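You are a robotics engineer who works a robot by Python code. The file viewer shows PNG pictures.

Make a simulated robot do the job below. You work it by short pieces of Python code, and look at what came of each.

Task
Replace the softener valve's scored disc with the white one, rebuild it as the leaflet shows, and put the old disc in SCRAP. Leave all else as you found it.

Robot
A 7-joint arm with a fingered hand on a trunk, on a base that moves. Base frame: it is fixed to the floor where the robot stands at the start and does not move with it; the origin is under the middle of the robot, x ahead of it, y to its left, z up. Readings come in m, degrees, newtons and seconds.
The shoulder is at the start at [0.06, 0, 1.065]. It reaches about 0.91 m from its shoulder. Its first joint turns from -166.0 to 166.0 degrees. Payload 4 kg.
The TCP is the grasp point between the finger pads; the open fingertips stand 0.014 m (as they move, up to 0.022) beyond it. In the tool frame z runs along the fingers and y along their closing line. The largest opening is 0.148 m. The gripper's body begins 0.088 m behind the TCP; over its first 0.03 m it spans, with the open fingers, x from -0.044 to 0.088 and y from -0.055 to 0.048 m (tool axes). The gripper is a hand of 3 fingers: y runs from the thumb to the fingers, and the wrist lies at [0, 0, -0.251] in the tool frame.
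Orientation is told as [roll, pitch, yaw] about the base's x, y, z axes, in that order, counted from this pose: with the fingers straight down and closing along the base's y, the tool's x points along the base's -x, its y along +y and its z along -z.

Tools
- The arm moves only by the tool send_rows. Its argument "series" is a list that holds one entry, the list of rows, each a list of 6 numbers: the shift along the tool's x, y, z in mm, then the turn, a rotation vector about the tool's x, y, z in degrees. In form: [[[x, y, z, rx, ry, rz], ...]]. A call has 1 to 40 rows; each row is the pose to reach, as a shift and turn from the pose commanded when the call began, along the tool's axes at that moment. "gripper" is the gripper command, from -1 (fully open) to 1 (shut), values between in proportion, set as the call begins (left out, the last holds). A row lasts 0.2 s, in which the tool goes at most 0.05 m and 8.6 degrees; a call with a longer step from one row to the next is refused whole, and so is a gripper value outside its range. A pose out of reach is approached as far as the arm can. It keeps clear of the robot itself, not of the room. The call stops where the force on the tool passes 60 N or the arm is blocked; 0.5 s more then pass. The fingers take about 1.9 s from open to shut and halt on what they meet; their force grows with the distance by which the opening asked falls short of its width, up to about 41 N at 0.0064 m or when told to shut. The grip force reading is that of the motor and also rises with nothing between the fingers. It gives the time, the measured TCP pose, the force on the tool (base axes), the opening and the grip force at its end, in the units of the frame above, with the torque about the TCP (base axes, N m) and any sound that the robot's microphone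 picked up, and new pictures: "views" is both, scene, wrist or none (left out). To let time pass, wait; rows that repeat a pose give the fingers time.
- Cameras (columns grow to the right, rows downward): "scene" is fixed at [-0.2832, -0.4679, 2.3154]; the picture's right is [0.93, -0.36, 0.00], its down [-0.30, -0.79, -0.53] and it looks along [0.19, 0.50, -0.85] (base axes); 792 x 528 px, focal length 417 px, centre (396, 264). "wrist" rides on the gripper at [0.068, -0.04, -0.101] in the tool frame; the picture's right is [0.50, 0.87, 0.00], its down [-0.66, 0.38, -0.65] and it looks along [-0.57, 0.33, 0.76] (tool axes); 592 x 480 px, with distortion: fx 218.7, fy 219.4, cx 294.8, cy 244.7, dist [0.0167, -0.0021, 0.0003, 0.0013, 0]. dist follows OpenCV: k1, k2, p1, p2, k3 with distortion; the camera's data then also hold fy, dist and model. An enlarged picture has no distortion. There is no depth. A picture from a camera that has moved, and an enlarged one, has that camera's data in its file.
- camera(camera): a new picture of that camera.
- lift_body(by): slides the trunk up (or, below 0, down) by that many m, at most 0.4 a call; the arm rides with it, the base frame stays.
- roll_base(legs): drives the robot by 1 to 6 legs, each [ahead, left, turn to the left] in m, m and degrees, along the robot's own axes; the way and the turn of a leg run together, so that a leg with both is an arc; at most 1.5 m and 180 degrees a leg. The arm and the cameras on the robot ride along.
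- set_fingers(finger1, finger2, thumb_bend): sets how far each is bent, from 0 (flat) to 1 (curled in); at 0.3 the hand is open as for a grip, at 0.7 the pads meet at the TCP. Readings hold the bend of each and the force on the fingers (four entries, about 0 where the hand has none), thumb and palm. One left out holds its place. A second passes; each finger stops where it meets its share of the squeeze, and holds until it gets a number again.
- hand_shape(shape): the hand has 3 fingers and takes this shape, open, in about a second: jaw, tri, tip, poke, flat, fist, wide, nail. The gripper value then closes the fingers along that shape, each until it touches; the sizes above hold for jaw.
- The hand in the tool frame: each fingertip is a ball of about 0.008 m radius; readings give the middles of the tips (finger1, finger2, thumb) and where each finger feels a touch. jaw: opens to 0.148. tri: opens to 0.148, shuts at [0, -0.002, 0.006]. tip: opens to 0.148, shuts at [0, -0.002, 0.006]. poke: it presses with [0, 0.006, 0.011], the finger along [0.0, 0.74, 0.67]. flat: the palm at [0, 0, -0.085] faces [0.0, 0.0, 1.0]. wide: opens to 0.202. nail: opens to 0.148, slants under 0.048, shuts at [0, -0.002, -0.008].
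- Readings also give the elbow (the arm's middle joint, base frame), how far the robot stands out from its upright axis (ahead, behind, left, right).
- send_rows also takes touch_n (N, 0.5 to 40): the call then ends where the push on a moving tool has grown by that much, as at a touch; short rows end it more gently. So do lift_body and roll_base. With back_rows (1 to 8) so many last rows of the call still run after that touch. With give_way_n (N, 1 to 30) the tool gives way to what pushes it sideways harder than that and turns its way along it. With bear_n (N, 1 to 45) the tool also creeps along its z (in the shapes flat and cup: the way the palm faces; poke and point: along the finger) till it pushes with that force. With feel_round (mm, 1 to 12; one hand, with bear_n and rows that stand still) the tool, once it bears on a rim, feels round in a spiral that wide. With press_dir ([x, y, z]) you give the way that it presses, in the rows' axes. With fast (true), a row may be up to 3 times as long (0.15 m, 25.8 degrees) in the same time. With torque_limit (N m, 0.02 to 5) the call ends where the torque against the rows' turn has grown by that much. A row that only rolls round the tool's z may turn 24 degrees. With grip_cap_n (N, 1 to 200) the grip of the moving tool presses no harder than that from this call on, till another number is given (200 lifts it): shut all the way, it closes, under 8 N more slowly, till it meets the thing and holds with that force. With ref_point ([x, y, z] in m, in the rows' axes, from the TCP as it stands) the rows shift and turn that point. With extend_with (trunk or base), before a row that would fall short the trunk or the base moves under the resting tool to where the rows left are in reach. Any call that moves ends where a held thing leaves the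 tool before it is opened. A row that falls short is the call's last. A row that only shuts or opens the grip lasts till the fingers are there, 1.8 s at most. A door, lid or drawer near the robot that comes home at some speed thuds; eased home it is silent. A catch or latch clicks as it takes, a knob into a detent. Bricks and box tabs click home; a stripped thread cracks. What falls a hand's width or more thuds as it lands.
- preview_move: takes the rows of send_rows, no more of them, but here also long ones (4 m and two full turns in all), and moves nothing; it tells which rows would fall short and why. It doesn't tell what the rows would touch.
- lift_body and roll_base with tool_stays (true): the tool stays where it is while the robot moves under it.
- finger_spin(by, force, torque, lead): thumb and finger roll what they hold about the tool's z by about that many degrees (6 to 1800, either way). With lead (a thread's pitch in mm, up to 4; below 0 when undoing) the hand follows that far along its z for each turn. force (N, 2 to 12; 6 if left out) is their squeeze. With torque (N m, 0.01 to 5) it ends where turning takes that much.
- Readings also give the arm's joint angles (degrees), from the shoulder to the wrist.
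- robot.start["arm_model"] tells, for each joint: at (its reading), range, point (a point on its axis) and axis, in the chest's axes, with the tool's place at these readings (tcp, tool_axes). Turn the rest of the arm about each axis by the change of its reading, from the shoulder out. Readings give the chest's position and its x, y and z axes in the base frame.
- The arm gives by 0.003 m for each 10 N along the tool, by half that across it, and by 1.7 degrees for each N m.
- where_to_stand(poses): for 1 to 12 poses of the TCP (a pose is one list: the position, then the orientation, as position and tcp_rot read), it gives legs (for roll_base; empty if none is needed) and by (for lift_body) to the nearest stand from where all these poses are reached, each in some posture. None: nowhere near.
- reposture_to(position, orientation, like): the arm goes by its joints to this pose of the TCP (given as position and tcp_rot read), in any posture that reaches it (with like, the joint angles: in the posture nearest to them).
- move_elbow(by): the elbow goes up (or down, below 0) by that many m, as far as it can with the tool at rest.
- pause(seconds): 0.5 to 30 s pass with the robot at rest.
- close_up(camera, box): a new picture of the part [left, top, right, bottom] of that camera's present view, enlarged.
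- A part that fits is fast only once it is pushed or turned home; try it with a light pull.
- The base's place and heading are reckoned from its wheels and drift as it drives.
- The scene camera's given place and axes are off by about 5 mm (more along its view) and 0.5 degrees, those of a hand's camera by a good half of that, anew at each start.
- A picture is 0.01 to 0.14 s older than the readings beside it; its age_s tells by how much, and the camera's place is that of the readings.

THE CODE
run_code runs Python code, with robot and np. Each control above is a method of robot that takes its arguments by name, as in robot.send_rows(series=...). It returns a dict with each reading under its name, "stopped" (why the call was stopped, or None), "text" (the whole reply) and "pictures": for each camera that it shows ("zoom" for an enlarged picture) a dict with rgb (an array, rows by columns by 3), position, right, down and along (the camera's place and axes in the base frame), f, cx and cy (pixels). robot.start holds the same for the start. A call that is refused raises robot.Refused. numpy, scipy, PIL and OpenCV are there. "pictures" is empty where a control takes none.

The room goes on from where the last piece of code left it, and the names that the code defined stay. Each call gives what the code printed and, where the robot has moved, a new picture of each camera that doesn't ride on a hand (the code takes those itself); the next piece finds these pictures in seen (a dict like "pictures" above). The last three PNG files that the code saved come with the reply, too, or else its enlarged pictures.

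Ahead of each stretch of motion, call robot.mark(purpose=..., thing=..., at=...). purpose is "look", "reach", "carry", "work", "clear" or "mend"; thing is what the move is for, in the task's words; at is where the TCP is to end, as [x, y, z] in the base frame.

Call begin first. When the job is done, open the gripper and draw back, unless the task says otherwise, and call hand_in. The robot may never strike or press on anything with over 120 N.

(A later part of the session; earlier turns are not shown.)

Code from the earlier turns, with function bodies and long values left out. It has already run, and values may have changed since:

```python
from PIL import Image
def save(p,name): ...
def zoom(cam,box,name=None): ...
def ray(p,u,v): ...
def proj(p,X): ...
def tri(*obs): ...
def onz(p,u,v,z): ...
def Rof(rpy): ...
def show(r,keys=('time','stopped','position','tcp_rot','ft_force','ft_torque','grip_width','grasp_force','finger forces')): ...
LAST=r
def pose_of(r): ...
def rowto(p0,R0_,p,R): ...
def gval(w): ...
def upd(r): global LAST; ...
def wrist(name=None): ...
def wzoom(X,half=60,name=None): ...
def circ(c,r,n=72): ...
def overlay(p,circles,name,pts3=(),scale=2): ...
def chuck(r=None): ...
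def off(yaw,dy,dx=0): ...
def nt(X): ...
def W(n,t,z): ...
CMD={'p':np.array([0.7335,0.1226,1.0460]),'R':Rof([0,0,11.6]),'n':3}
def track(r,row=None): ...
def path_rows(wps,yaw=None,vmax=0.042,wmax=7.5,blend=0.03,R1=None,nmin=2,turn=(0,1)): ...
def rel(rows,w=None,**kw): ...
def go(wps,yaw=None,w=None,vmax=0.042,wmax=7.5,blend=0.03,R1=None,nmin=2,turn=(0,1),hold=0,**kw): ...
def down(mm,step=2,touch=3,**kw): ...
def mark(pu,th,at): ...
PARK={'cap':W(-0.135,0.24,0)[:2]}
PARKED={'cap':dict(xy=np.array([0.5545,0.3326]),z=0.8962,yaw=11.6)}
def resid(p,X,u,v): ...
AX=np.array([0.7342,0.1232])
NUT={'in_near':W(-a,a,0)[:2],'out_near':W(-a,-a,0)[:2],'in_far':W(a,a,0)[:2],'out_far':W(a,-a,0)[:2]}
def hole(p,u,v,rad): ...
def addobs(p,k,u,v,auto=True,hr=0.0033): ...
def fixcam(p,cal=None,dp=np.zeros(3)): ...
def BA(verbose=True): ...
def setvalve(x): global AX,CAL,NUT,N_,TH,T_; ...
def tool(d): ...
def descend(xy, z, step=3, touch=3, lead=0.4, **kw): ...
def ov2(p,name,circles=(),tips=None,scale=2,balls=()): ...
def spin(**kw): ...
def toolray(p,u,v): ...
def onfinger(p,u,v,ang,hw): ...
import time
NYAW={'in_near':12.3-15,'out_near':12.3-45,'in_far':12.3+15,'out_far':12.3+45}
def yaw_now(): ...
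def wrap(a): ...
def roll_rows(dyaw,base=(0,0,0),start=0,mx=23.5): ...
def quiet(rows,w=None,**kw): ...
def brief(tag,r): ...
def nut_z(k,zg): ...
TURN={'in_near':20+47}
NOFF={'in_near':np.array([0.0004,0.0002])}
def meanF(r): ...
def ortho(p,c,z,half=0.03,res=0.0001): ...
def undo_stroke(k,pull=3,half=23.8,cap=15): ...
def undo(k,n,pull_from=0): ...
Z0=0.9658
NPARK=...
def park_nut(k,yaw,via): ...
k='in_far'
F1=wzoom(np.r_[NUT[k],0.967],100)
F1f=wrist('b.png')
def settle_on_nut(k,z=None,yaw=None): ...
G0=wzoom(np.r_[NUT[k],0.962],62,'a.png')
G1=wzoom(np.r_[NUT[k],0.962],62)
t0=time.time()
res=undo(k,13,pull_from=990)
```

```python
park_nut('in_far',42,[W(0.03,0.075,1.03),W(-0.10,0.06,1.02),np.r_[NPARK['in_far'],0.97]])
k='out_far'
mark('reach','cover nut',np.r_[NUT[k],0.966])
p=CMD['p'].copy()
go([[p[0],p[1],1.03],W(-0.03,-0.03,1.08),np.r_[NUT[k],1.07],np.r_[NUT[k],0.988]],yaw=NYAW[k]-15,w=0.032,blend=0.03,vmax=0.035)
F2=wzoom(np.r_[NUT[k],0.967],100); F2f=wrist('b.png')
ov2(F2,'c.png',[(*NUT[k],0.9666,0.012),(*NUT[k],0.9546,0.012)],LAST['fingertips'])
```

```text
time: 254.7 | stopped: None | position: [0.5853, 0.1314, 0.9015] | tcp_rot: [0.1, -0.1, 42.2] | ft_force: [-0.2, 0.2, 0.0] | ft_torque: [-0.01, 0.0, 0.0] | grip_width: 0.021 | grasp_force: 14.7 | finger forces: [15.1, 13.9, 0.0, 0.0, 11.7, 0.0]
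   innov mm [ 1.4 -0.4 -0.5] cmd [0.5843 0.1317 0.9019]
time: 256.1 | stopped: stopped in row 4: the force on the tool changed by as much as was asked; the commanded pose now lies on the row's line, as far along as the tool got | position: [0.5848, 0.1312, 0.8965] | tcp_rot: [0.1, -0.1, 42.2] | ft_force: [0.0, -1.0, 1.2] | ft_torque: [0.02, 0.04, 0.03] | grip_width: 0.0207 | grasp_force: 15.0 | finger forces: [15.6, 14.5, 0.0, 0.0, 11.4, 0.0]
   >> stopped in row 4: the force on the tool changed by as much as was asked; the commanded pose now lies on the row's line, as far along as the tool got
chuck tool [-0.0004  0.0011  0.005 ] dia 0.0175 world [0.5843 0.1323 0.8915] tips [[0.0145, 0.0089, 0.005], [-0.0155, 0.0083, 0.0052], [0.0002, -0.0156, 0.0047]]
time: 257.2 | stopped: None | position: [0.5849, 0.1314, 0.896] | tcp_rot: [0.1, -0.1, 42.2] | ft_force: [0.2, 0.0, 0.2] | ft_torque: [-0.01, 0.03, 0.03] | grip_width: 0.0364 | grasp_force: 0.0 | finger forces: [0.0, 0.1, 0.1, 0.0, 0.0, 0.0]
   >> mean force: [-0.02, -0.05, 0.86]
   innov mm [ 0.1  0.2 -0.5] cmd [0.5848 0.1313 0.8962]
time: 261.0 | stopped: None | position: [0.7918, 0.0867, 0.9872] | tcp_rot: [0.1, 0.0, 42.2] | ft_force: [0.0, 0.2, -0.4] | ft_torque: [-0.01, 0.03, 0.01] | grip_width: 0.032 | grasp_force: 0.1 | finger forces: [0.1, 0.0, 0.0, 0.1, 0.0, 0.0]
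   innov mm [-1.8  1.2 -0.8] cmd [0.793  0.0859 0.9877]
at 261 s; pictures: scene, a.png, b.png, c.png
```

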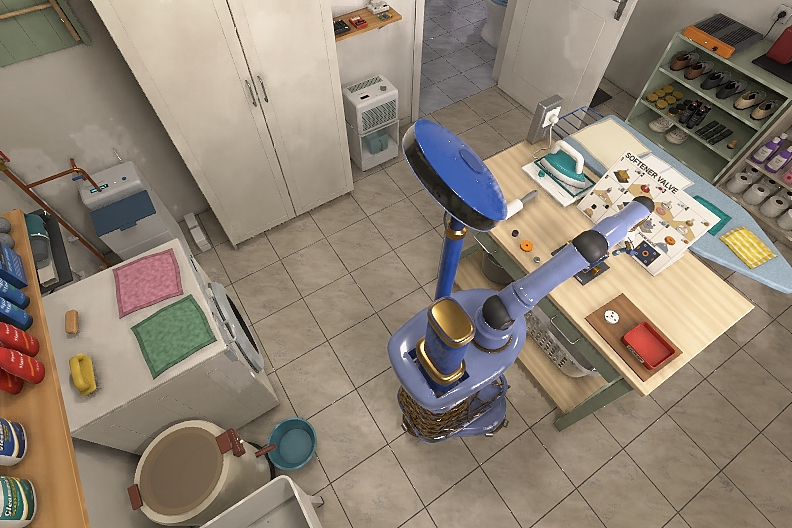

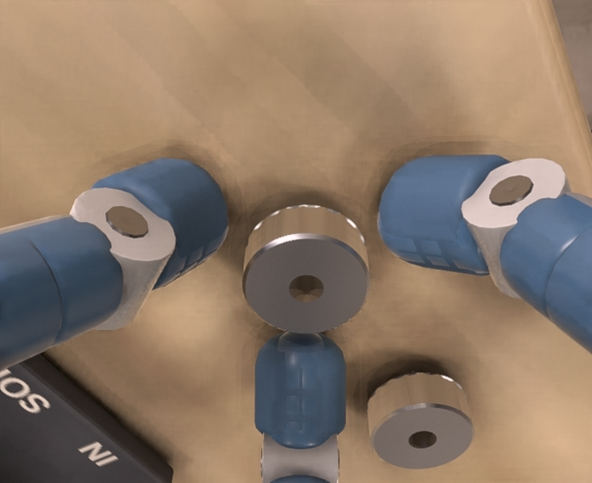

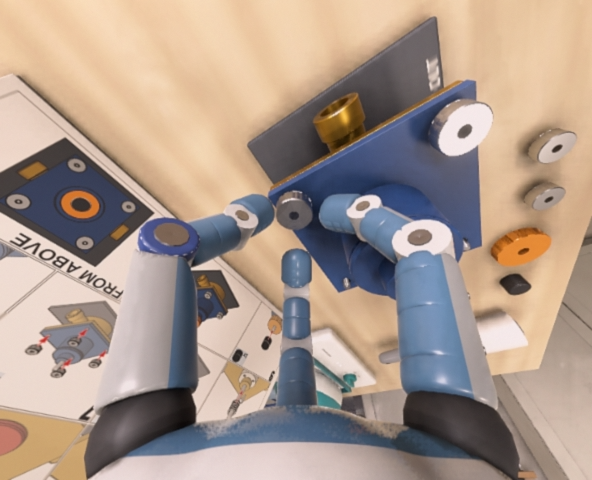

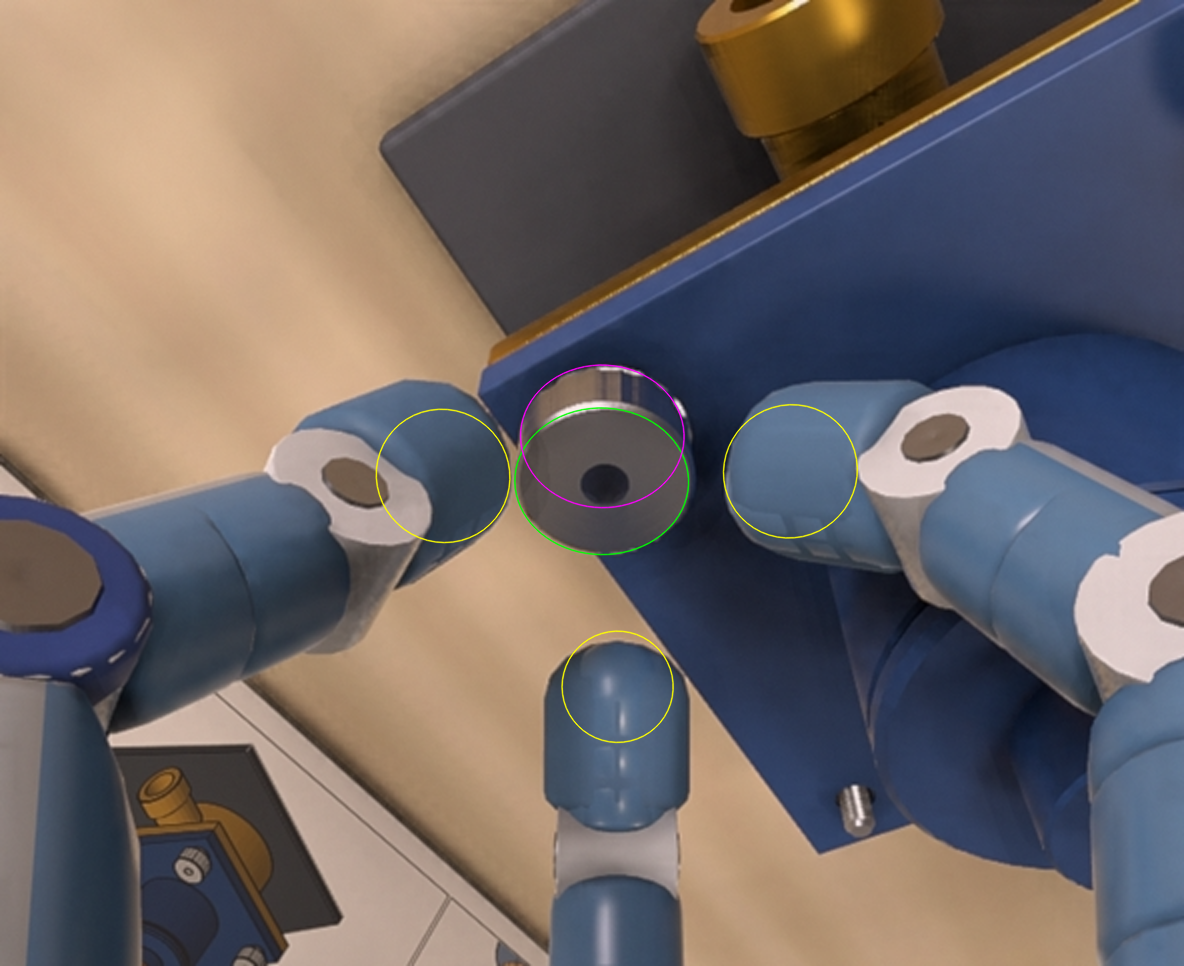

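```python
addobs(F2,'out_far',302,242); addobs(F2f,'out_near',464.5,131)
settle_on_nut(k)
mark('work','cover nut',np.r_[NUT[k],0.969])
TURN[k]=0
t0=time.time()
print(undo(k,1,pull_from=1040)); c=chuck(); print('nut',NUT[k])
G0=wzoom(np.r_[NUT[k],0.962],62)
if np.linalg.norm(c[0][:2]-NUT[k])<0.002 and np.linalg.norm(LAST['ft_force'])<6: print(undo(k,11,pull_from=1040))
G1=wzoom(np.r_[NUT[k],0.962],62); print(time.time()-t0)
Image.fromarray(np.hstack([ortho(p,NUT[k],0.9545) for p in (G0,G1)])).save('a.png')
```

```text
time: 262.4 | stopped: None | position: [0.7938, 0.0848, 0.9671] | tcp_rot: [0.1, 0.0, 33.6] | ft_force: [-0.3, -0.1, -0.3] | ft_torque: [0.02, 0.03, -0.02] | grip_width: 0.0304 | grasp_force: 0.1 | finger forces: [0.1, 0.1, 0.0, 0.0, 0.1, 0.0]
   innov mm [ 0.2 -0.7  1.3] cmd [0.7937 0.0853 0.9662]
48 t264.0 p[0.7944, 0.0853, 0.967] yaw81.1 F[3.0, -0.3, -0.2] Tz-0.05 w0.0193 g15.0 []
on
chuck tool [-0.0017  0.0003  0.0056] dia 0.0181 world [0.7943 0.087  0.9614] tips [[0.0135, 0.008, 0.0045], [-0.0162, 0.0093, 0.0063], [-0.0008, -0.0167, 0.0059]]
nut [0.7936 0.0855]
95 t267.4 p[0.7944, 0.0823, 0.9655] yaw81.0 F[0.9, -0.9, 1.3] Tz0.01 w0.0192 g15.8 []
143 t271.3 p[0.7941, 0.0855, 0.9651] yaw81.4 F[2.4, -1.2, 0.8] Tz-0.07 w0.0187 g14.6 []
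190 t274.7 p[0.7928, 0.0848, 0.9666] yaw81.1 F[2.1, -0.7, -0.2] Tz-0.05 w0.0211 g10.3 []
238 t278.3 p[0.7933, 0.0856, 0.9663] yaw81.0 F[-0.8, -0.8, 0.3] Tz-0.01 w0.0205 g10.5 []
286 t282.0 p[0.7927, 0.085, 0.9657] yaw81.6 F[0.2, -1.3, 0.1] Tz-0.01 w0.023 g10.5 []
333 t285.7 p[0.7927, 0.0862, 0.967] yaw81.0 F[0.4, 0.3, 1.2] Tz-0.01 w0.0214 g12.7 []
381 t289.2 p[0.7944, 0.0864, 0.9653] yaw80.9 F[-0.6, 1.7, 0.3] Tz-0.02 w0.021 g14.9 []
428 t293.3 p[0.7954, 0.0857, 0.9668] yaw81.2 F[-0.1, -0.2, -1.7] Tz-0.01 w0.0196 g14.9 []
476 t297.5 p[0.7944, 0.0857, 0.9672] yaw81.0 F[1.9, 1.8, -0.6] Tz-0.09 w0.0207 g10.4 []
524 t301.1 p[0.7942, 0.0831, 0.9672] yaw81.0 F[2.0, -1.2, 0.2] Tz-0.03 w0.02 g10.8 []
571 t304.7 p[0.7938, 0.0836, 0.9667] yaw81.6 F[4.3, -2.6, 0.5] Tz-0.02 w0.02 g15.6 []
on
130.7997167110443
at 305 s; pictures: scene, a.png
```

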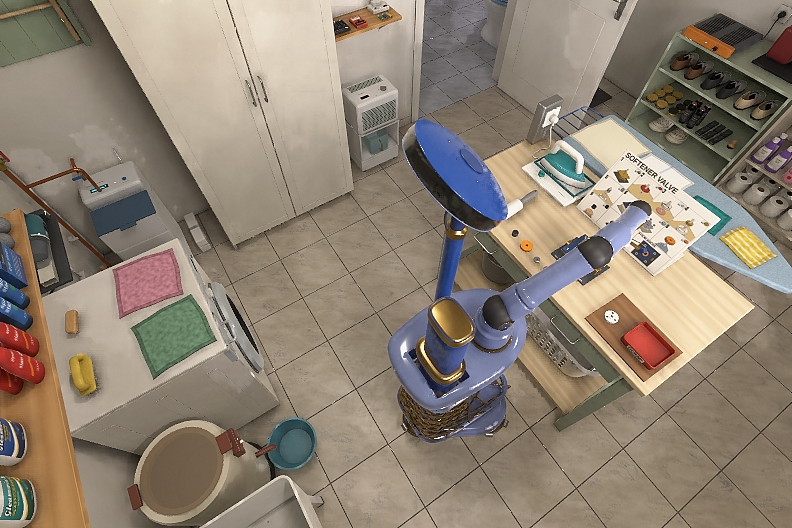

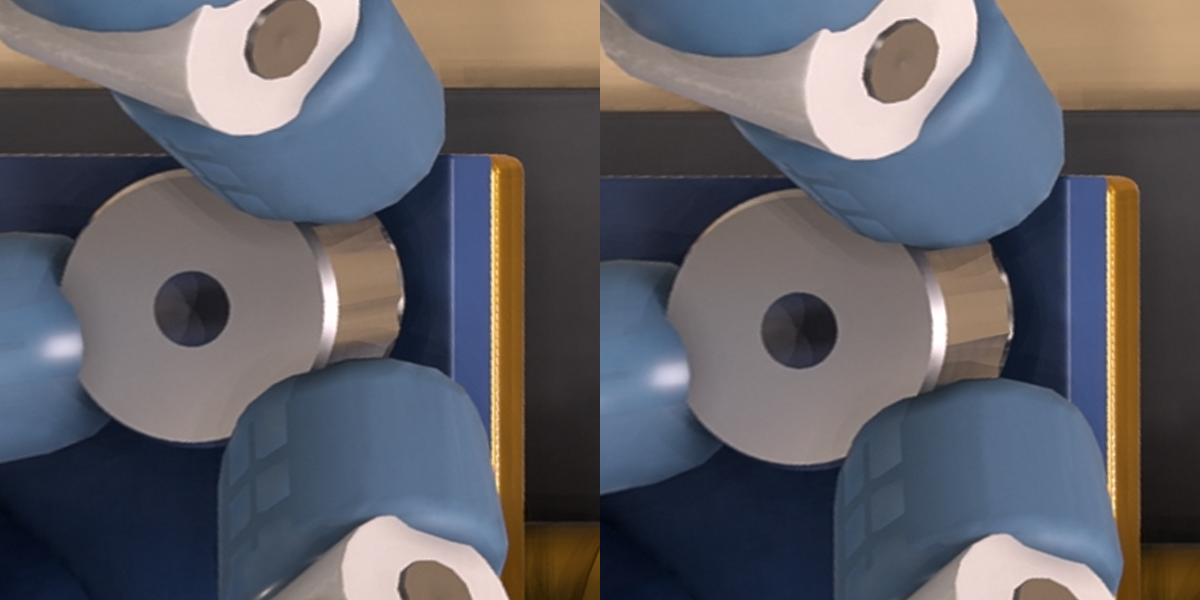

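```python
t0=time.time()
res=undo(k,15,pull_from=1040); print(res,'wall',time.time()-t0)
G2=wzoom(np.r_[NUT[k],0.962],62,'a.png')
```

```text
619 t308.7 p[0.7926, 0.0854, 0.9659] yaw81.6 F[3.3, -3.3, -0.2] Tz-0.02 w0.0198 g15.0 []
666 t311.9 p[0.7922, 0.0852, 0.9667] yaw81.2 F[-0.3, -1.5, -0.1] Tz-0.01 w0.0212 g10.0 []
714 t315.3 p[0.7949, 0.0857, 0.966] yaw81.1 F[0.5, -1.7, -0.4] Tz-0.07 w0.02 g10.6 []
762 t318.7 p[0.7934, 0.0864, 0.968] yaw81.5 F[-1.3, -0.4, 0.1] Tz-0.01 w0.0219 g14.4 []
809 t321.8 p[0.7925, 0.0869, 0.9677] yaw81.4 F[0.2, -0.7, 0.1] Tz-0.04 w0.0204 g14.9 []
857 t325.5 p[0.7946, 0.0851, 0.9669] yaw81.3 F[0.7, 2.0, 0.2] Tz0.0 w0.022 g10.6 []
904 t329.1 p[0.7944, 0.086, 0.9681] yaw81.3 F[2.6, -1.0, 0.0] Tz-0.04 w0.0216 g14.8 []
952 t332.1 p[0.7954, 0.0852, 0.9671] yaw81.4 F[2.8, -1.8, 0.1] Tz-0.04 w0.019 g15.5 []
1000 t335.7 p[0.7947, 0.0854, 0.9691] yaw81.5 F[1.0, -0.2, 0.2] Tz-0.01 w0.0224 g10.4 []
1047 t339.0 p[0.7929, 0.0848, 0.9681] yaw81.2 F[-1.2, -0.5, -5.0] Tz0.0 w0.021 g14.7 []
1095 t343.4 p[0.7933, 0.0846, 0.9678] yaw81.4 F[3.7, -2.6, -4.5] Tz-0.01 w0.0185 g14.5 []
1142 t347.9 p[0.7946, 0.0849, 0.9702] yaw81.5 F[4.6, -0.5, -8.0] Tz-0.06 w0.0212 g14.8 []
1190 t352.2 p[0.7939, 0.0858, 0.969] yaw81.3 F[1.5, -0.1, -7.8] Tz-0.03 w0.02 g14.6 []
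1238 t355.9 p[0.7937, 0.0852, 0.9683] yaw81.7 F[2.0, -1.2, -4.9] Tz-0.03 w0.0191 g15.2 []
1285 t360.3 p[0.7951, 0.0852, 0.9728] yaw81.3 F[-0.1, -0.3, -0.3] Tz0.05 w0.0197 g14.8 []
  check t361.0 p[0.7944, 0.0861, 0.9751] yaw81.3 F[-0.8, 0.5, -0.2] Tz0.0 w0.0197 g15.1 []
free wall 141.51831007003784
at 361 s; pictures: scene, a.png
```

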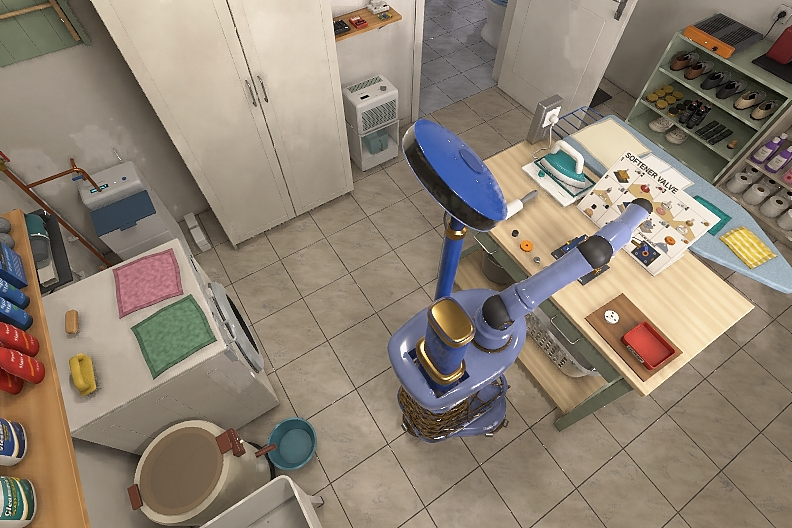

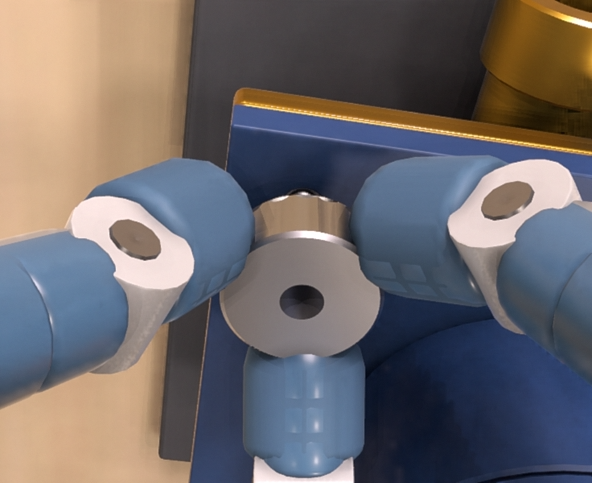

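```python
park_nut('out_far',42,[W(0.035,-0.07,1.045),W(-0.10,-0.05,1.04),np.r_[NPARK['out_far'],0.98]])
S1=zoom('scene',[550,225,620,290],'a.png')
k='out_near'
mark('reach','cover nut',np.r_[NUT[k],0.966])
p=CMD['p'].copy()
go([[p[0],p[1],1.0],W(-0.10,-0.05,1.035),np.r_[NUT[k],1.035],np.r_[NUT[k],0.988]],yaw=NYAW[k]-15,w=0.032,blend=0.03,vmax=0.035,wmax=8.4,turn=(0.05,0.8))
F3=wzoom(np.r_[NUT[k],0.967],100); F3f=wrist('b.png')
ov2(F3,'c.png',[(*NUT[k],0.9666,0.012),(*NUT[k],0.9546,0.012)],LAST['fingertips'])
```

```text
time: 364.6 | stopped: None | position: [0.5938, 0.079, 0.9014] | tcp_rot: [-0.2, 0.1, 42.3] | ft_force: [-1.1, 0.4, -0.4] | ft_torque: [0.01, -0.01, -0.03] | grip_width: 0.0197 | grasp_force: 15.1 | finger forces: [12.4, 15.6, 0.1, 0.1, 14.6, 0.1]
   innov mm [-1.8  0.9 -0.6] cmd [0.5951 0.0783 0.9018]
time: 366.0 | stopped: stopped in row 4: the force on the tool changed by as much as was asked; the commanded pose now lies on the row's line, as far along as the tool got | position: [0.5954, 0.0777, 0.8973] | tcp_rot: [-0.2, 0.0, 42.3] | ft_force: [0.6, -0.4, 1.4] | ft_torque: [0.02, -0.02, 0.0] | grip_width: 0.0197 | grasp_force: 14.4 | finger forces: [12.5, 15.2, 0.0, 0.1, 15.1, 0.0]
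   >> stopped in row 4: the force on the tool changed by as much as was asked; the commanded pose now lies on the row's line, as far along as the tool got
chuck tool [ 0.     -0.0001  0.0051] dia 0.0172 world [0.5954 0.0776 0.8922] tips [[0.0136, 0.0095, 0.0051], [-0.0143, 0.0083, 0.0055], [-0.0005, -0.0167, 0.0046]]
time: 367.1 | stopped: None | position: [0.5954, 0.0777, 0.8969] | tcp_rot: [-0.2, 0.0, 42.3] | ft_force: [-0.2, -0.2, 0.4] | ft_torque: [-0.05, -0.02, -0.02] | grip_width: 0.0366 | grasp_force: 0.0 | finger forces: [0.0, 0.0, 0.0, 0.0, 0.0, 0.2]
   >> mean force: [0.25, -0.13, 1.04]
   innov mm [ 0.   0.  -0.4] cmd [0.5954 0.0777 0.8971]
time: 371.6 | stopped: None | position: [0.6964, 0.0628, 0.987] | tcp_rot: [0.1, 0.3, -47.8] | ft_force: [0.3, -0.4, 0.6] | ft_torque: [-0.01, -0.02, 0.01] | grip_width: 0.0321 | grasp_force: 0.1 | finger forces: [0.0, 0.0, 0.1, 0.1, 0.0, 0.1]
   innov mm [ 0.5 -1.3 -1. ] cmd [0.6961 0.0637 0.9877]
at 372 s; pictures: scene, a.png, b.png, c.png
```

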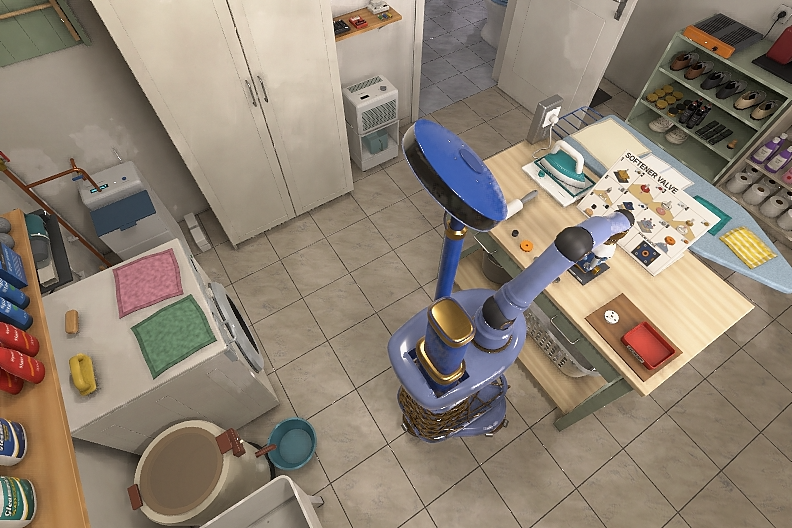

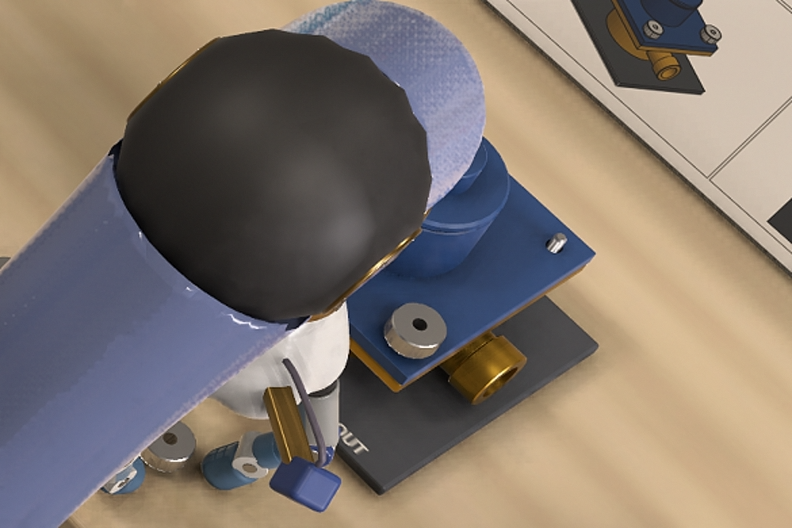

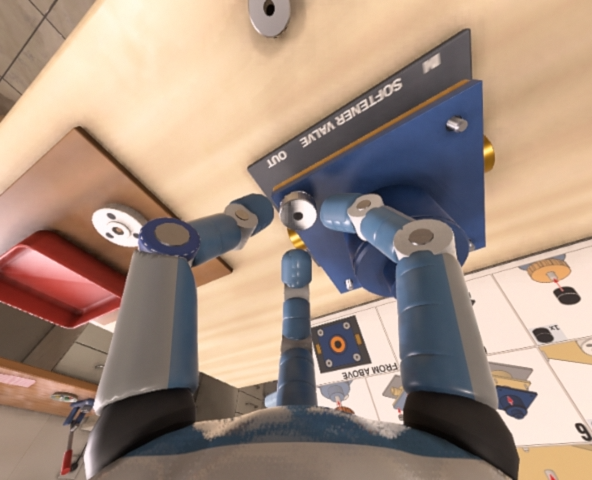

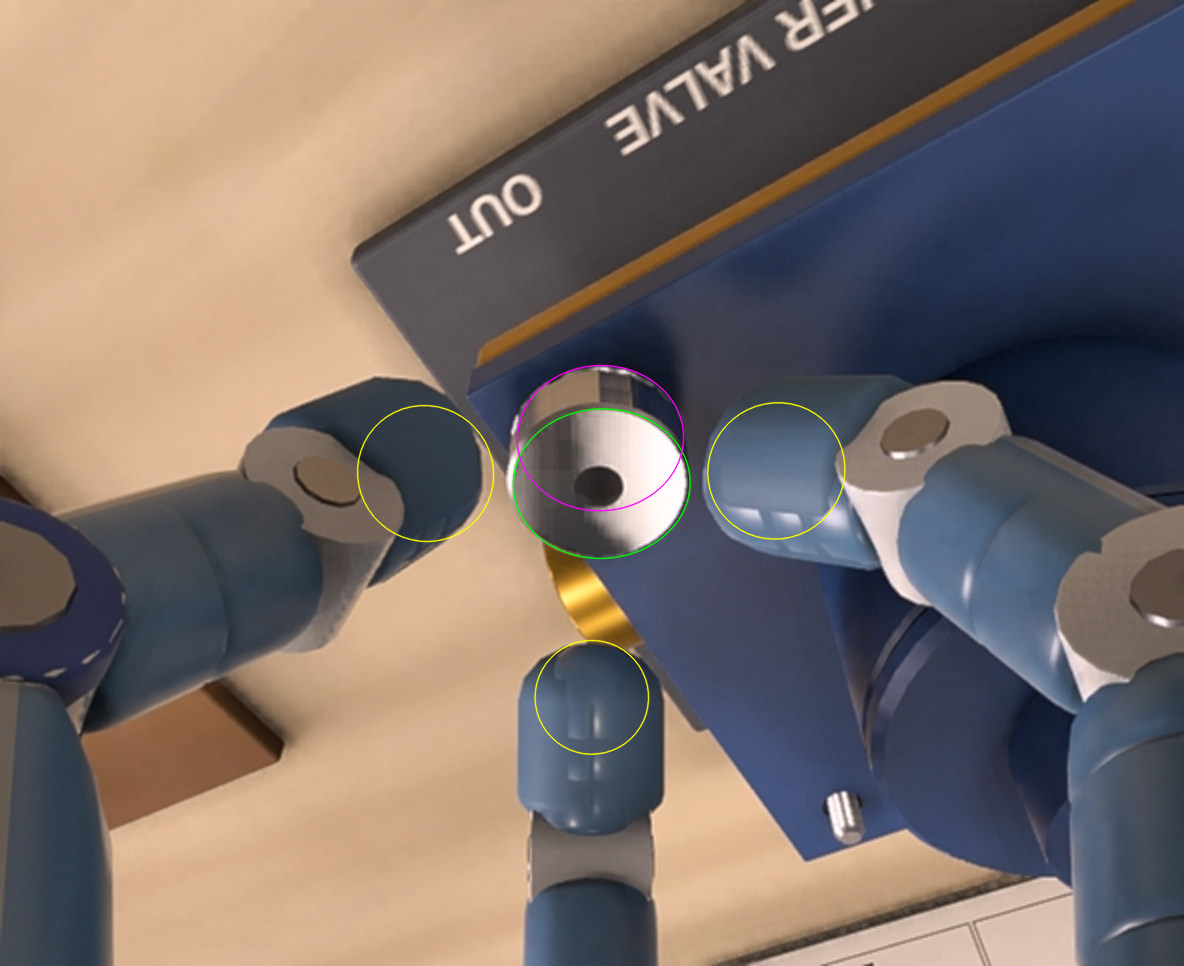

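```python
addobs(F3,'out_near',298.5,243)
settle_on_nut(k)
mark('work','cover nut',np.r_[NUT[k],0.969])
TURN[k]=0
t0=time.time()
print(undo(k,1,pull_from=1090)); c=chuck(); print('nut',NUT[k])
G0=wzoom(np.r_[NUT[k],0.962],62)
if np.linalg.norm(c[0][:2]-NUT[k])<0.0025 and np.linalg.norm(LAST['ft_force'])<6: print(undo(k,12,pull_from=1090))
G1=wzoom(np.r_[NUT[k],0.962],62); print(time.time()-t0)
Image.fromarray(np.hstack([ortho(p,NUT[k],0.9545) for p in (G0,G1)])).save('a.png')
```

```text
time: 373.0 | stopped: None | position: [0.6962, 0.0652, 0.9634] | tcp_rot: [0.1, 0.0, -56.9] | ft_force: [0.2, 0.1, -0.2] | ft_torque: [0.01, 0.0, 0.01] | grip_width: 0.0304 | grasp_force: 0.0 | finger forces: [0.0, 0.0, 0.0, 0.0, 0.0, 0.0]
   innov mm [ 0.3  1.1 -2.4] cmd [0.696  0.0645 0.9651]
48 t374.3 p[0.6962, 0.0644, 0.9651] yaw-8.8 F[0.7, -1.5, -0.9] Tz-0.03 w0.0191 g14.6 []
on
chuck tool [-0.0001  0.0012  0.0058] dia 0.0178 world [0.6965 0.0655 0.9593] tips [[0.0149, 0.0089, 0.0054], [-0.0155, 0.0081, 0.0056], [0.0007, -0.0157, 0.0064]]
nut [0.6959 0.0641]
95 t378.5 p[0.6968, 0.0647, 0.9646] yaw-8.9 F[0.3, -0.7, -2.6] Tz-0.02 w0.0199 g15.2 []
143 t382.5 p[0.6969, 0.0646, 0.965] yaw-8.7 F[-0.3, 0.1, 0.9] Tz-0.03 w0.0211 g15.2 []
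190 t386.1 p[0.6959, 0.0636, 0.9661] yaw-8.9 F[1.3, 0.9, -0.1] Tz-0.03 w0.0215 g14.8 []
238 t389.5 p[0.6957, 0.0633, 0.9663] yaw-8.8 F[0.2, -0.3, -0.5] Tz-0.01 w0.0208 g10.5 []
286 t393.5 p[0.6963, 0.0635, 0.966] yaw-8.9 F[2.8, -1.7, 0.7] Tz-0.05 w0.0218 g15.0 []
333 t396.9 p[0.6958, 0.0629, 0.9661] yaw-8.5 F[1.7, -0.5, -0.6] Tz-0.04 w0.0224 g15.0 []
381 t400.7 p[0.6956, 0.0643, 0.9658] yaw-8.7 F[-1.5, -0.2, 0.0] Tz0.03 w0.0188 g14.9 []
428 t404.6 p[0.696, 0.065, 0.9667] yaw-9.1 F[1.0, -3.0, -2.2] Tz0.0 w0.0193 g14.9 []
476 t408.4 p[0.6944, 0.0638, 0.9676] yaw-8.8 F[-0.3, -0.3, -0.5] Tz-0.04 w0.0214 g14.9 []
524 t412.5 p[0.6963, 0.0635, 0.9663] yaw-8.8 F[0.2, -1.2, -0.1] Tz-0.02 w0.0207 g15.3 []
571 t415.9 p[0.6962, 0.0647, 0.9664] yaw-8.6 F[-0.5, -0.4, -0.1] Tz0.03 w0.0219 g10.3 []
619 t419.0 p[0.6979, 0.0657, 0.9665] yaw-9.1 F[-0.3, 0.0, -0.2] Tz-0.03 w0.0203 g14.9 []
on
111.38136434555054
at 419 s; pictures: scene, a.png
```

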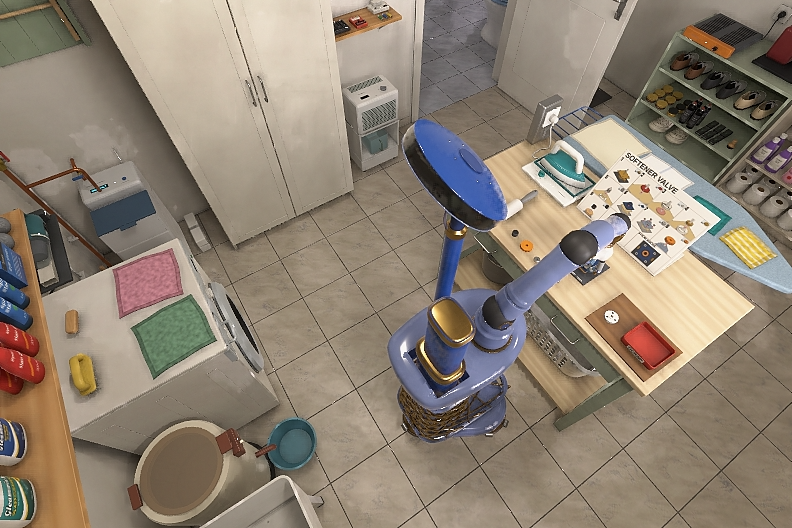

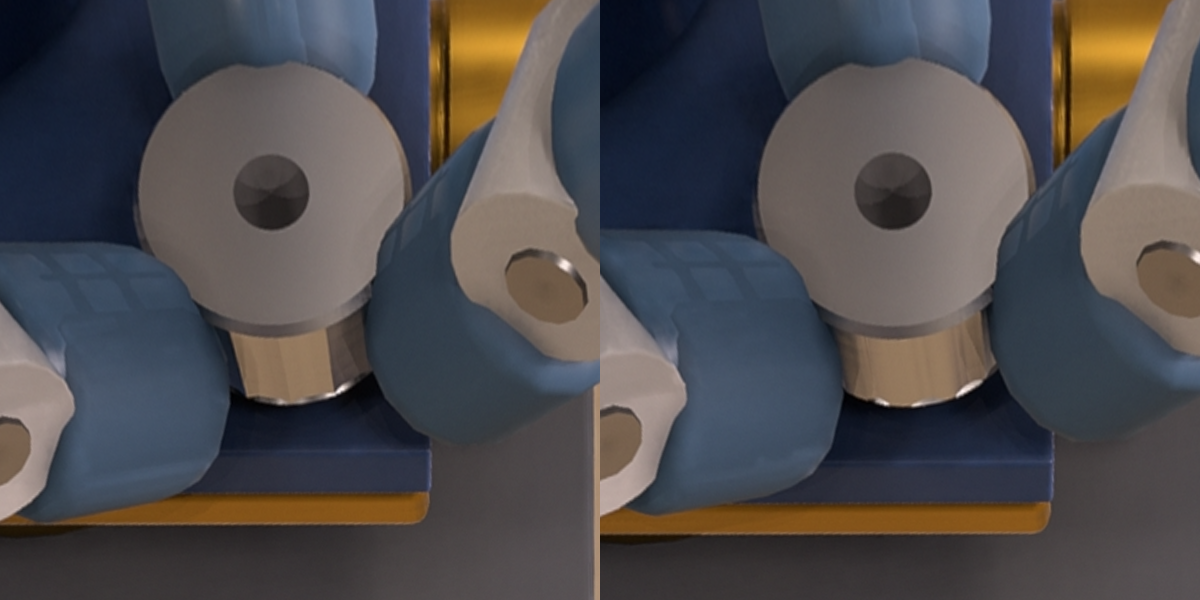

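```python
t0=time.time()
res=undo(k,16,pull_from=1090); print(res,'wall',time.time()-t0)
G2=wzoom(np.r_[NUT[k],0.962],62,'a.png')
```

```text
666 t423.2 p[0.6949, 0.0637, 0.9667] yaw-9.0 F[-0.8, -0.5, -1.4] Tz-0.04 w0.0208 g10.6 []
714 t427.3 p[0.695, 0.0644, 0.9677] yaw-8.9 F[0.5, -1.0, 3.2] Tz-0.03 w0.0207 g15.2 []
762 t430.9 p[0.6969, 0.0644, 0.9652] yaw-8.8 F[1.6, 1.5, 0.7] Tz-0.04 w0.022 g15.2 []
809 t434.5 p[0.6963, 0.0634, 0.9683] yaw-8.4 F[3.0, -0.5, 0.0] Tz-0.02 w0.0213 g14.9 []
857 t438.3 p[0.6952, 0.0633, 0.9679] yaw-8.8 F[-0.4, -1.5, 0.2] Tz-0.04 w0.0196 g10.2 []
904 t441.9 p[0.696, 0.0635, 0.968] yaw-8.5 F[-0.9, -2.8, 0.9] Tz-0.05 w0.0211 g15.1 []
952 t445.5 p[0.6947, 0.0645, 0.9675] yaw-8.8 F[2.6, -0.6, 1.1] Tz-0.05 w0.0216 g14.8 []
1000 t449.1 p[0.6949, 0.0654, 0.968] yaw-8.6 F[2.3, -1.0, 0.2] Tz-0.01 w0.0202 g15.3 []
1047 t452.4 p[0.6963, 0.0643, 0.9677] yaw-8.7 F[0.6, -1.1, -0.6] Tz0.01 w0.0219 g14.9 []
1095 t455.8 p[0.6961, 0.0638, 0.9688] yaw-8.5 F[-1.0, -2.1, -6.1] Tz0.0 w0.021 g16.0 []
1142 t460.2 p[0.6968, 0.0641, 0.9689] yaw-8.8 F[0.6, -1.2, -5.5] Tz-0.04 w0.0201 g14.9 []
1190 t464.3 p[0.6963, 0.0647, 0.9709] yaw-8.5 F[0.6, -0.6, 0.3] Tz0.0 w0.0211 g15.3 []
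  check t465.0 p[0.6955, 0.0651, 0.9743] yaw-8.6 F[0.1, 1.2, -0.3] Tz0.0 w0.0211 g15.1 []
free wall 123.24008774757385
at 465 s; pictures: scene, a.png
```

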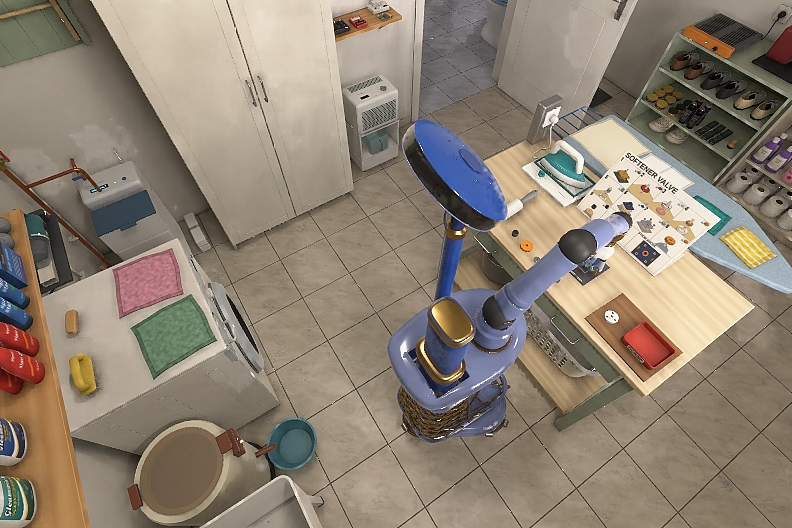

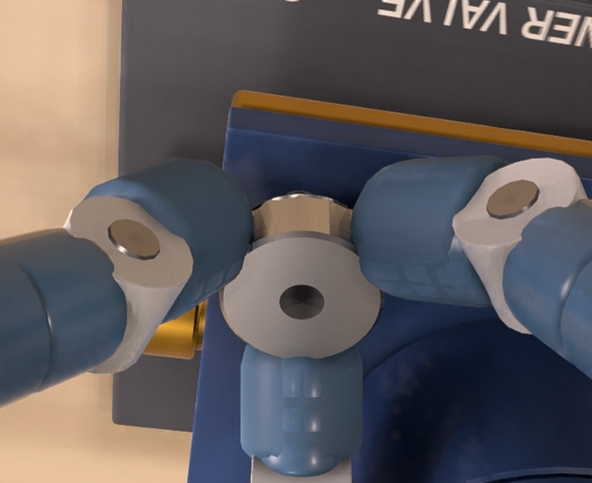

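```python
park_nut('out_near',12.3,[W(-0.06,-0.055,1.01),np.r_[NPARK['out_near'],1.0]])
mark('reach','blue cover',np.r_[AX,0.981])
p=CMD['p'].copy()
go([[p[0],p[1],1.02],W(-0.07,-0.035,1.09),W(0,0,1.09),W(0,0,1.03)],yaw=12.3,w=0.082,blend=0.03,vmax=0.038)
C1f=wrist('b.png'); C1=wzoom(np.r_[AX,0.98],140)
ov2(C1,'c.png',[(*AX,0.9945,0.032),(*AX,1.008,0.016),(*AX,1.0374,0.0025)],LAST['fingertips'])
```

```text
time: 467.2 | stopped: None | position: [0.6091, 0.0202, 0.9014] | tcp_rot: [0.1, -0.2, 12.1] | ft_force: [0.0, 0.2, 0.1] | ft_torque: [-0.02, 0.03, -0.01] | grip_width: 0.021 | grasp_force: 14.8 | finger forces: [11.6, 14.2, 0.1, 0.1, 14.9, 0.0]
   innov mm [ 0.7  0.8 -0.6] cmd [0.6086 0.0197 0.9018]
time: 468.6 | stopped: stopped in row 4: the force on the tool changed by as much as was asked; the commanded pose now lies on the row's line, as far along as the tool got | position: [0.6099, 0.0202, 0.8964] | tcp_rot: [0.1, -0.3, 12.1] | ft_force: [-0.1, 0.3, 2.2] | ft_torque: [-0.02, 0.01, -0.04] | grip_width: 0.021 | grasp_force: 15.0 | finger forces: [11.4, 14.7, 0.1, 0.1, 15.1, 0.0]
   >> stopped in row 4: the force on the tool changed by as much as was asked; the commanded pose now lies on the row's line, as far along as the tool got
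chuck tool [-0.001  -0.0006  0.0058] dia 0.018 world [0.611  0.0198 0.8906] tips [[0.0131, 0.0089, 0.0055], [-0.0157, 0.0079, 0.0061], [0.0006, -0.0175, 0.0059]]
time: 469.8 | stopped: None | position: [0.6099, 0.0202, 0.896] | tcp_rot: [0.1, -0.3, 12.1] | ft_force: [0.2, 0.4, -0.2] | ft_torque: [0.03, 0.01, 0.01] | grip_width: 0.0366 | grasp_force: 0.1 | finger forces: [0.0, 0.1, 0.0, 0.0, 0.0, 0.0]
   >> mean force: [-0.27, 0.02, 1.07]
   innov mm [ 0.   0.  -0.4] cmd [0.6099 0.0202 0.8962]
time: 472.8 | stopped: None | position: [0.7323, 0.1224, 1.0313] | tcp_rot: [-0.1, 0.1, 12.5] | ft_force: [0.8, 0.0, 0.0] | ft_torque: [0.0, -0.03, 0.0] | grip_width: 0.0814 | grasp_force: 0.0 | finger forces: [0.0, 0.0, 0.0, 0.0, 0.1, 0.1]
   innov mm [-1.8 -1.3  1.3] cmd [0.7335 0.1232 1.0304]
at 473 s; pictures: scene, a.png, b.png, c.png
```

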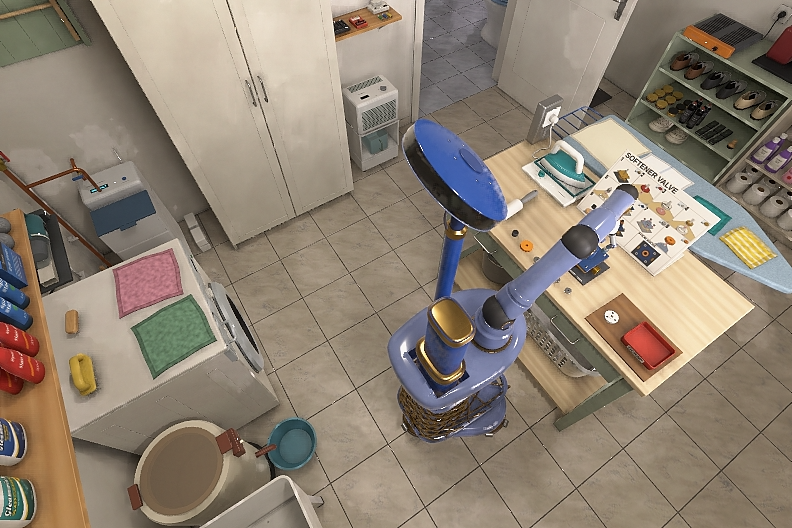

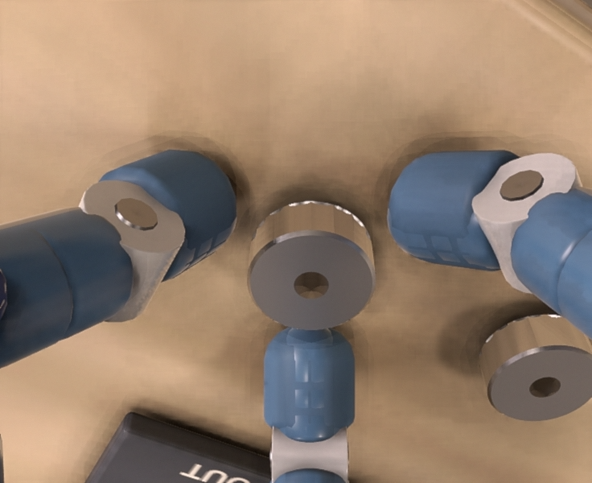

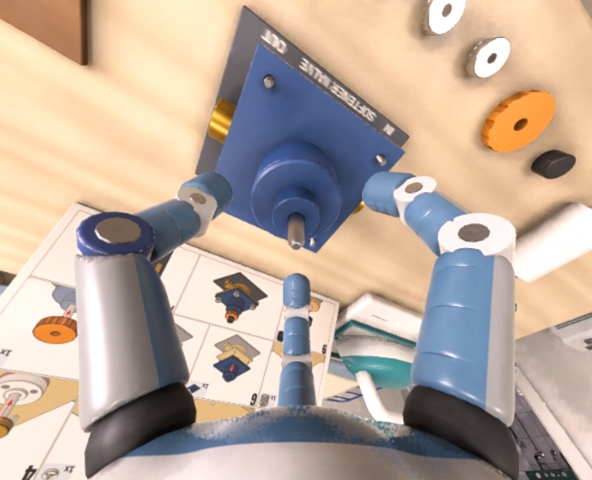

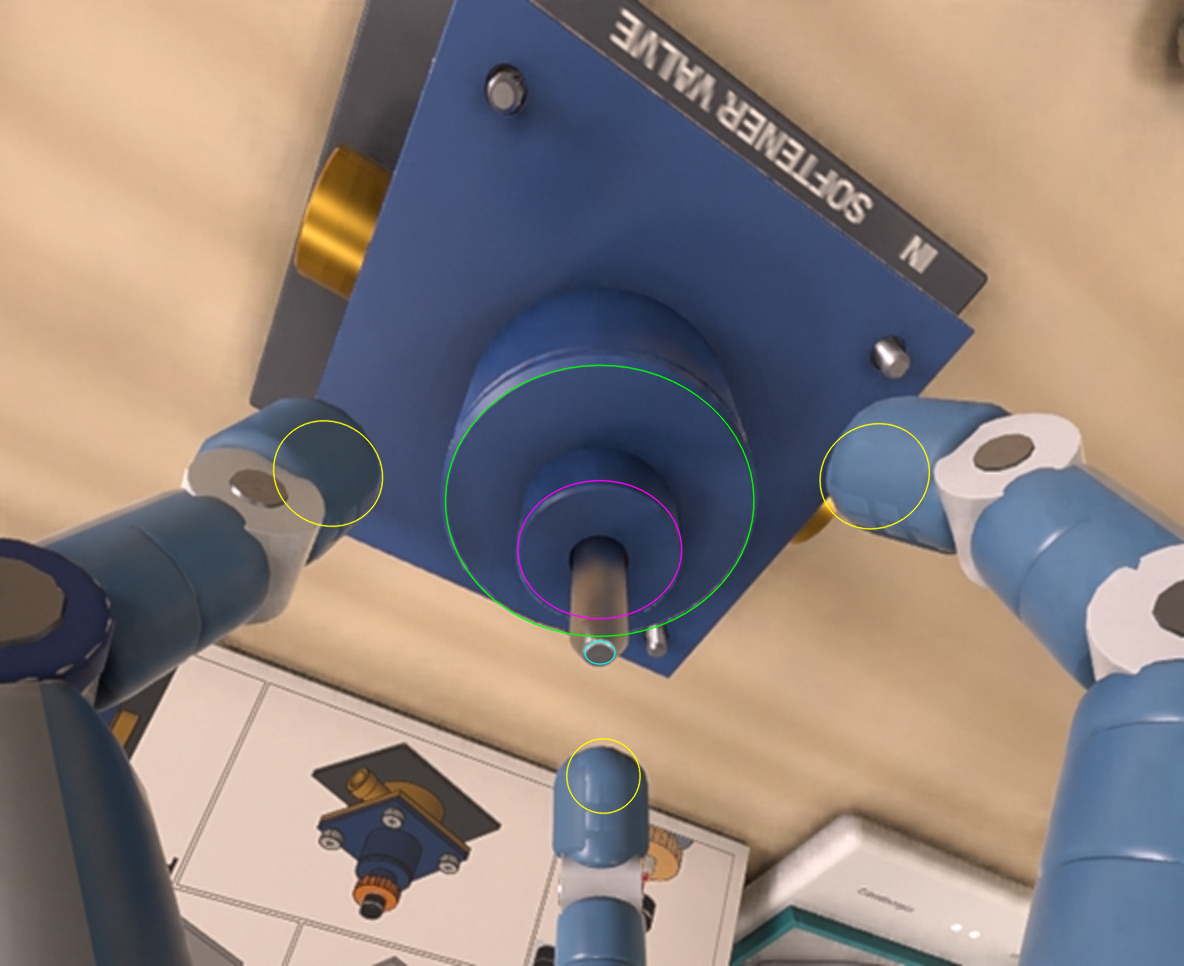

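```python
addobs(C1,'stem',299.5,325.5,False)
go([np.r_[AX,0.984]],yaw=12.3,vmax=0.018,w=0.076)
rel([[0]*6]*2,gripper=1,grip_cap_n=25); c=chuck()
COVER_GRIP=dict(p=np.array(LAST['position']),cmd=CMD['p'].copy(),yaw=LAST['tcp_rot'][2],chuck=c[1])
C2f=wrist(); C2=wzoom(np.r_[AX,0.97],170,'a.png')
mark('work','blue cover',np.r_[AX,1.095])
r=rel([[0,0,-z,0,0,0] for z in (2,5,9,14,19,24)],touch_n=14)
C3f=wrist('b.png')
```

```text
time: 474.1 | stopped: None | position: [0.7329, 0.1239, 0.9827] | tcp_rot: [-0.1, 0.1, 12.5] | ft_force: [-0.5, -0.2, 0.0] | ft_torque: [-0.04, -0.03, -0.02] | grip_width: 0.0761 | grasp_force: 0.2 | finger forces: [0.0, 0.1, 0.1, 0.2, 0.0, 0.0]
   innov mm [-1.2  0.2 -1.3] cmd [0.7337 0.1237 0.9836]
time: 475.4 | stopped: None | position: [0.7332, 0.1244, 0.9827] | tcp_rot: [-0.1, 0.0, 12.4] | ft_force: [-0.9, -0.7, 0.2] | ft_torque: [0.03, -0.07, -0.03] | grip_width: 0.0577 | grasp_force: 25.2 | finger forces: [19.9, 20.7, 0.0, 0.0, 20.7, 0.0]
   >> mean force: [-0.3, -0.2, 0.07]
   innov mm [-0.5  0.7 -0.9] cmd [0.7336 0.1239 0.9833]
chuck tool [-0.0029 -0.0004  0.0056] dia 0.0575 world [0.7361 0.1246 0.9771] tips [[0.0295, 0.017, 0.0057], [-0.0333, 0.0202, 0.0057], [0.0, -0.037, 0.0055]]
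time: 477.0 | stopped: None | position: [0.7328, 0.1229, 1.0052] | tcp_rot: [-0.1, 0.0, 12.5] | ft_force: [-2.2, 1.6, -2.7] | ft_torque: [-0.01, -0.03, 0.01] | grip_width: 0.0579 | grasp_force: 24.6 | finger forces: [23.1, 23.8, 0.1, 0.0, 22.4, 0.1]
   innov mm [-0.8 -1.1 -2.1] cmd [0.7336 0.124  1.0073]
at 477 s; pictures: scene, a.png, b.png
```

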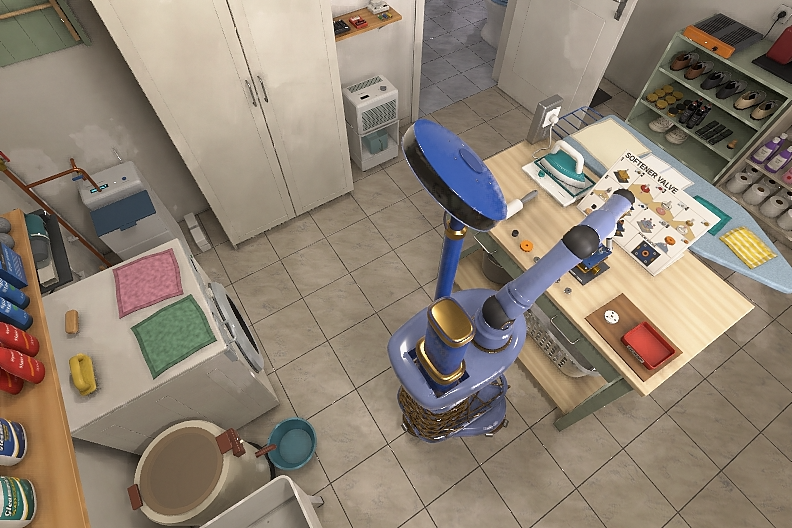

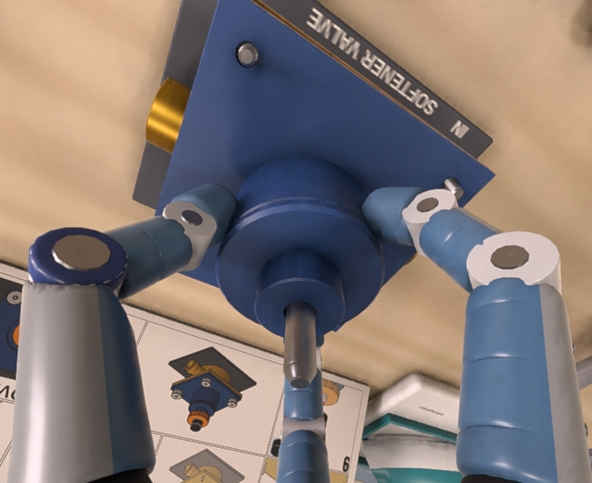

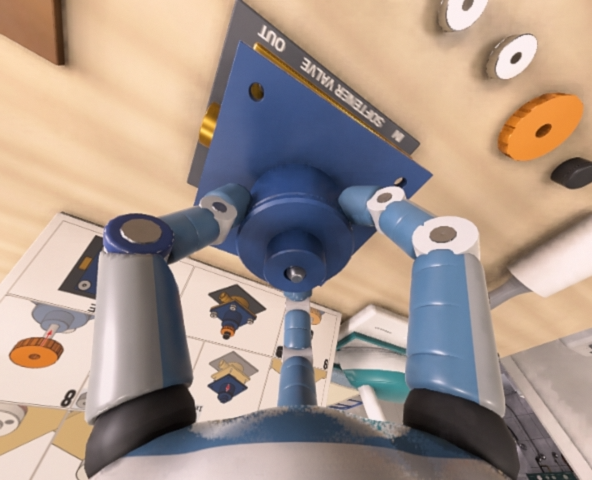

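```python
PARK['cover']=W(-0.005,0.205,0)[:2]
mark('carry','blue cover',np.r_[PARK['cover'],0.921])
p=CMD['p'].copy()
go([[p[0],p[1],1.125],np.r_[PARK['cover'],1.11],np.r_[PARK['cover'],0.936]],yaw=12.3,blend=0.025,vmax=0.035)
S2=zoom('scene',[560,230,610,275],'a.png')
down(24,2.5,3); c=chuck()
PARKED['cover']=dict(xy=c[0][:2],z=LAST['position'][2],yaw=12.3,tcp=np.array(LAST['position']))
C4f=wrist('b.png')
```

```text
time: 481.5 | stopped: None | position: [0.6843, 0.3223, 0.9361] | tcp_rot: [-0.2, 0.1, 12.5] | ft_force: [0.2, 0.0, -2.3] | ft_torque: [-0.03, 0.03, 0.02] | grip_width: 0.0578 | grasp_force: 25.0 | finger forces: [20.8, 25.7, 0.0, 0.1, 23.5, 0.0]
   innov mm [-1.2 -0.6  0.1] cmd [0.6851 0.3227 0.936 ]
time: 483.6 | stopped: stopped in row 8: the force on the tool changed by as much as was asked; the commanded pose now lies on the row's line, as far along as the tool got | position: [0.6844, 0.3231, 0.9235] | tcp_rot: [-0.2, 0.0, 12.5] | ft_force: [-0.7, -0.4, -1.9] | ft_torque: [-0.01, -0.02, -0.04] | grip_width: 0.0578 | grasp_force: 24.9 | finger forces: [21.0, 25.8, 0.0, 0.0, 23.8, 0.0]
   >> stopped in row 8: the force on the tool changed by as much as was asked; the commanded pose now lies on the row's line, as far along as the tool got
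chuck tool [-0.0037 -0.0013  0.0057] dia 0.0572 world [0.6883 0.3226 0.9178] tips [[0.0276, 0.0177, 0.0056], [-0.0333, 0.0202, 0.0057], [-0.0005, -0.0377, 0.0058]]
at 484 s; pictures: scene, a.png, b.png
```

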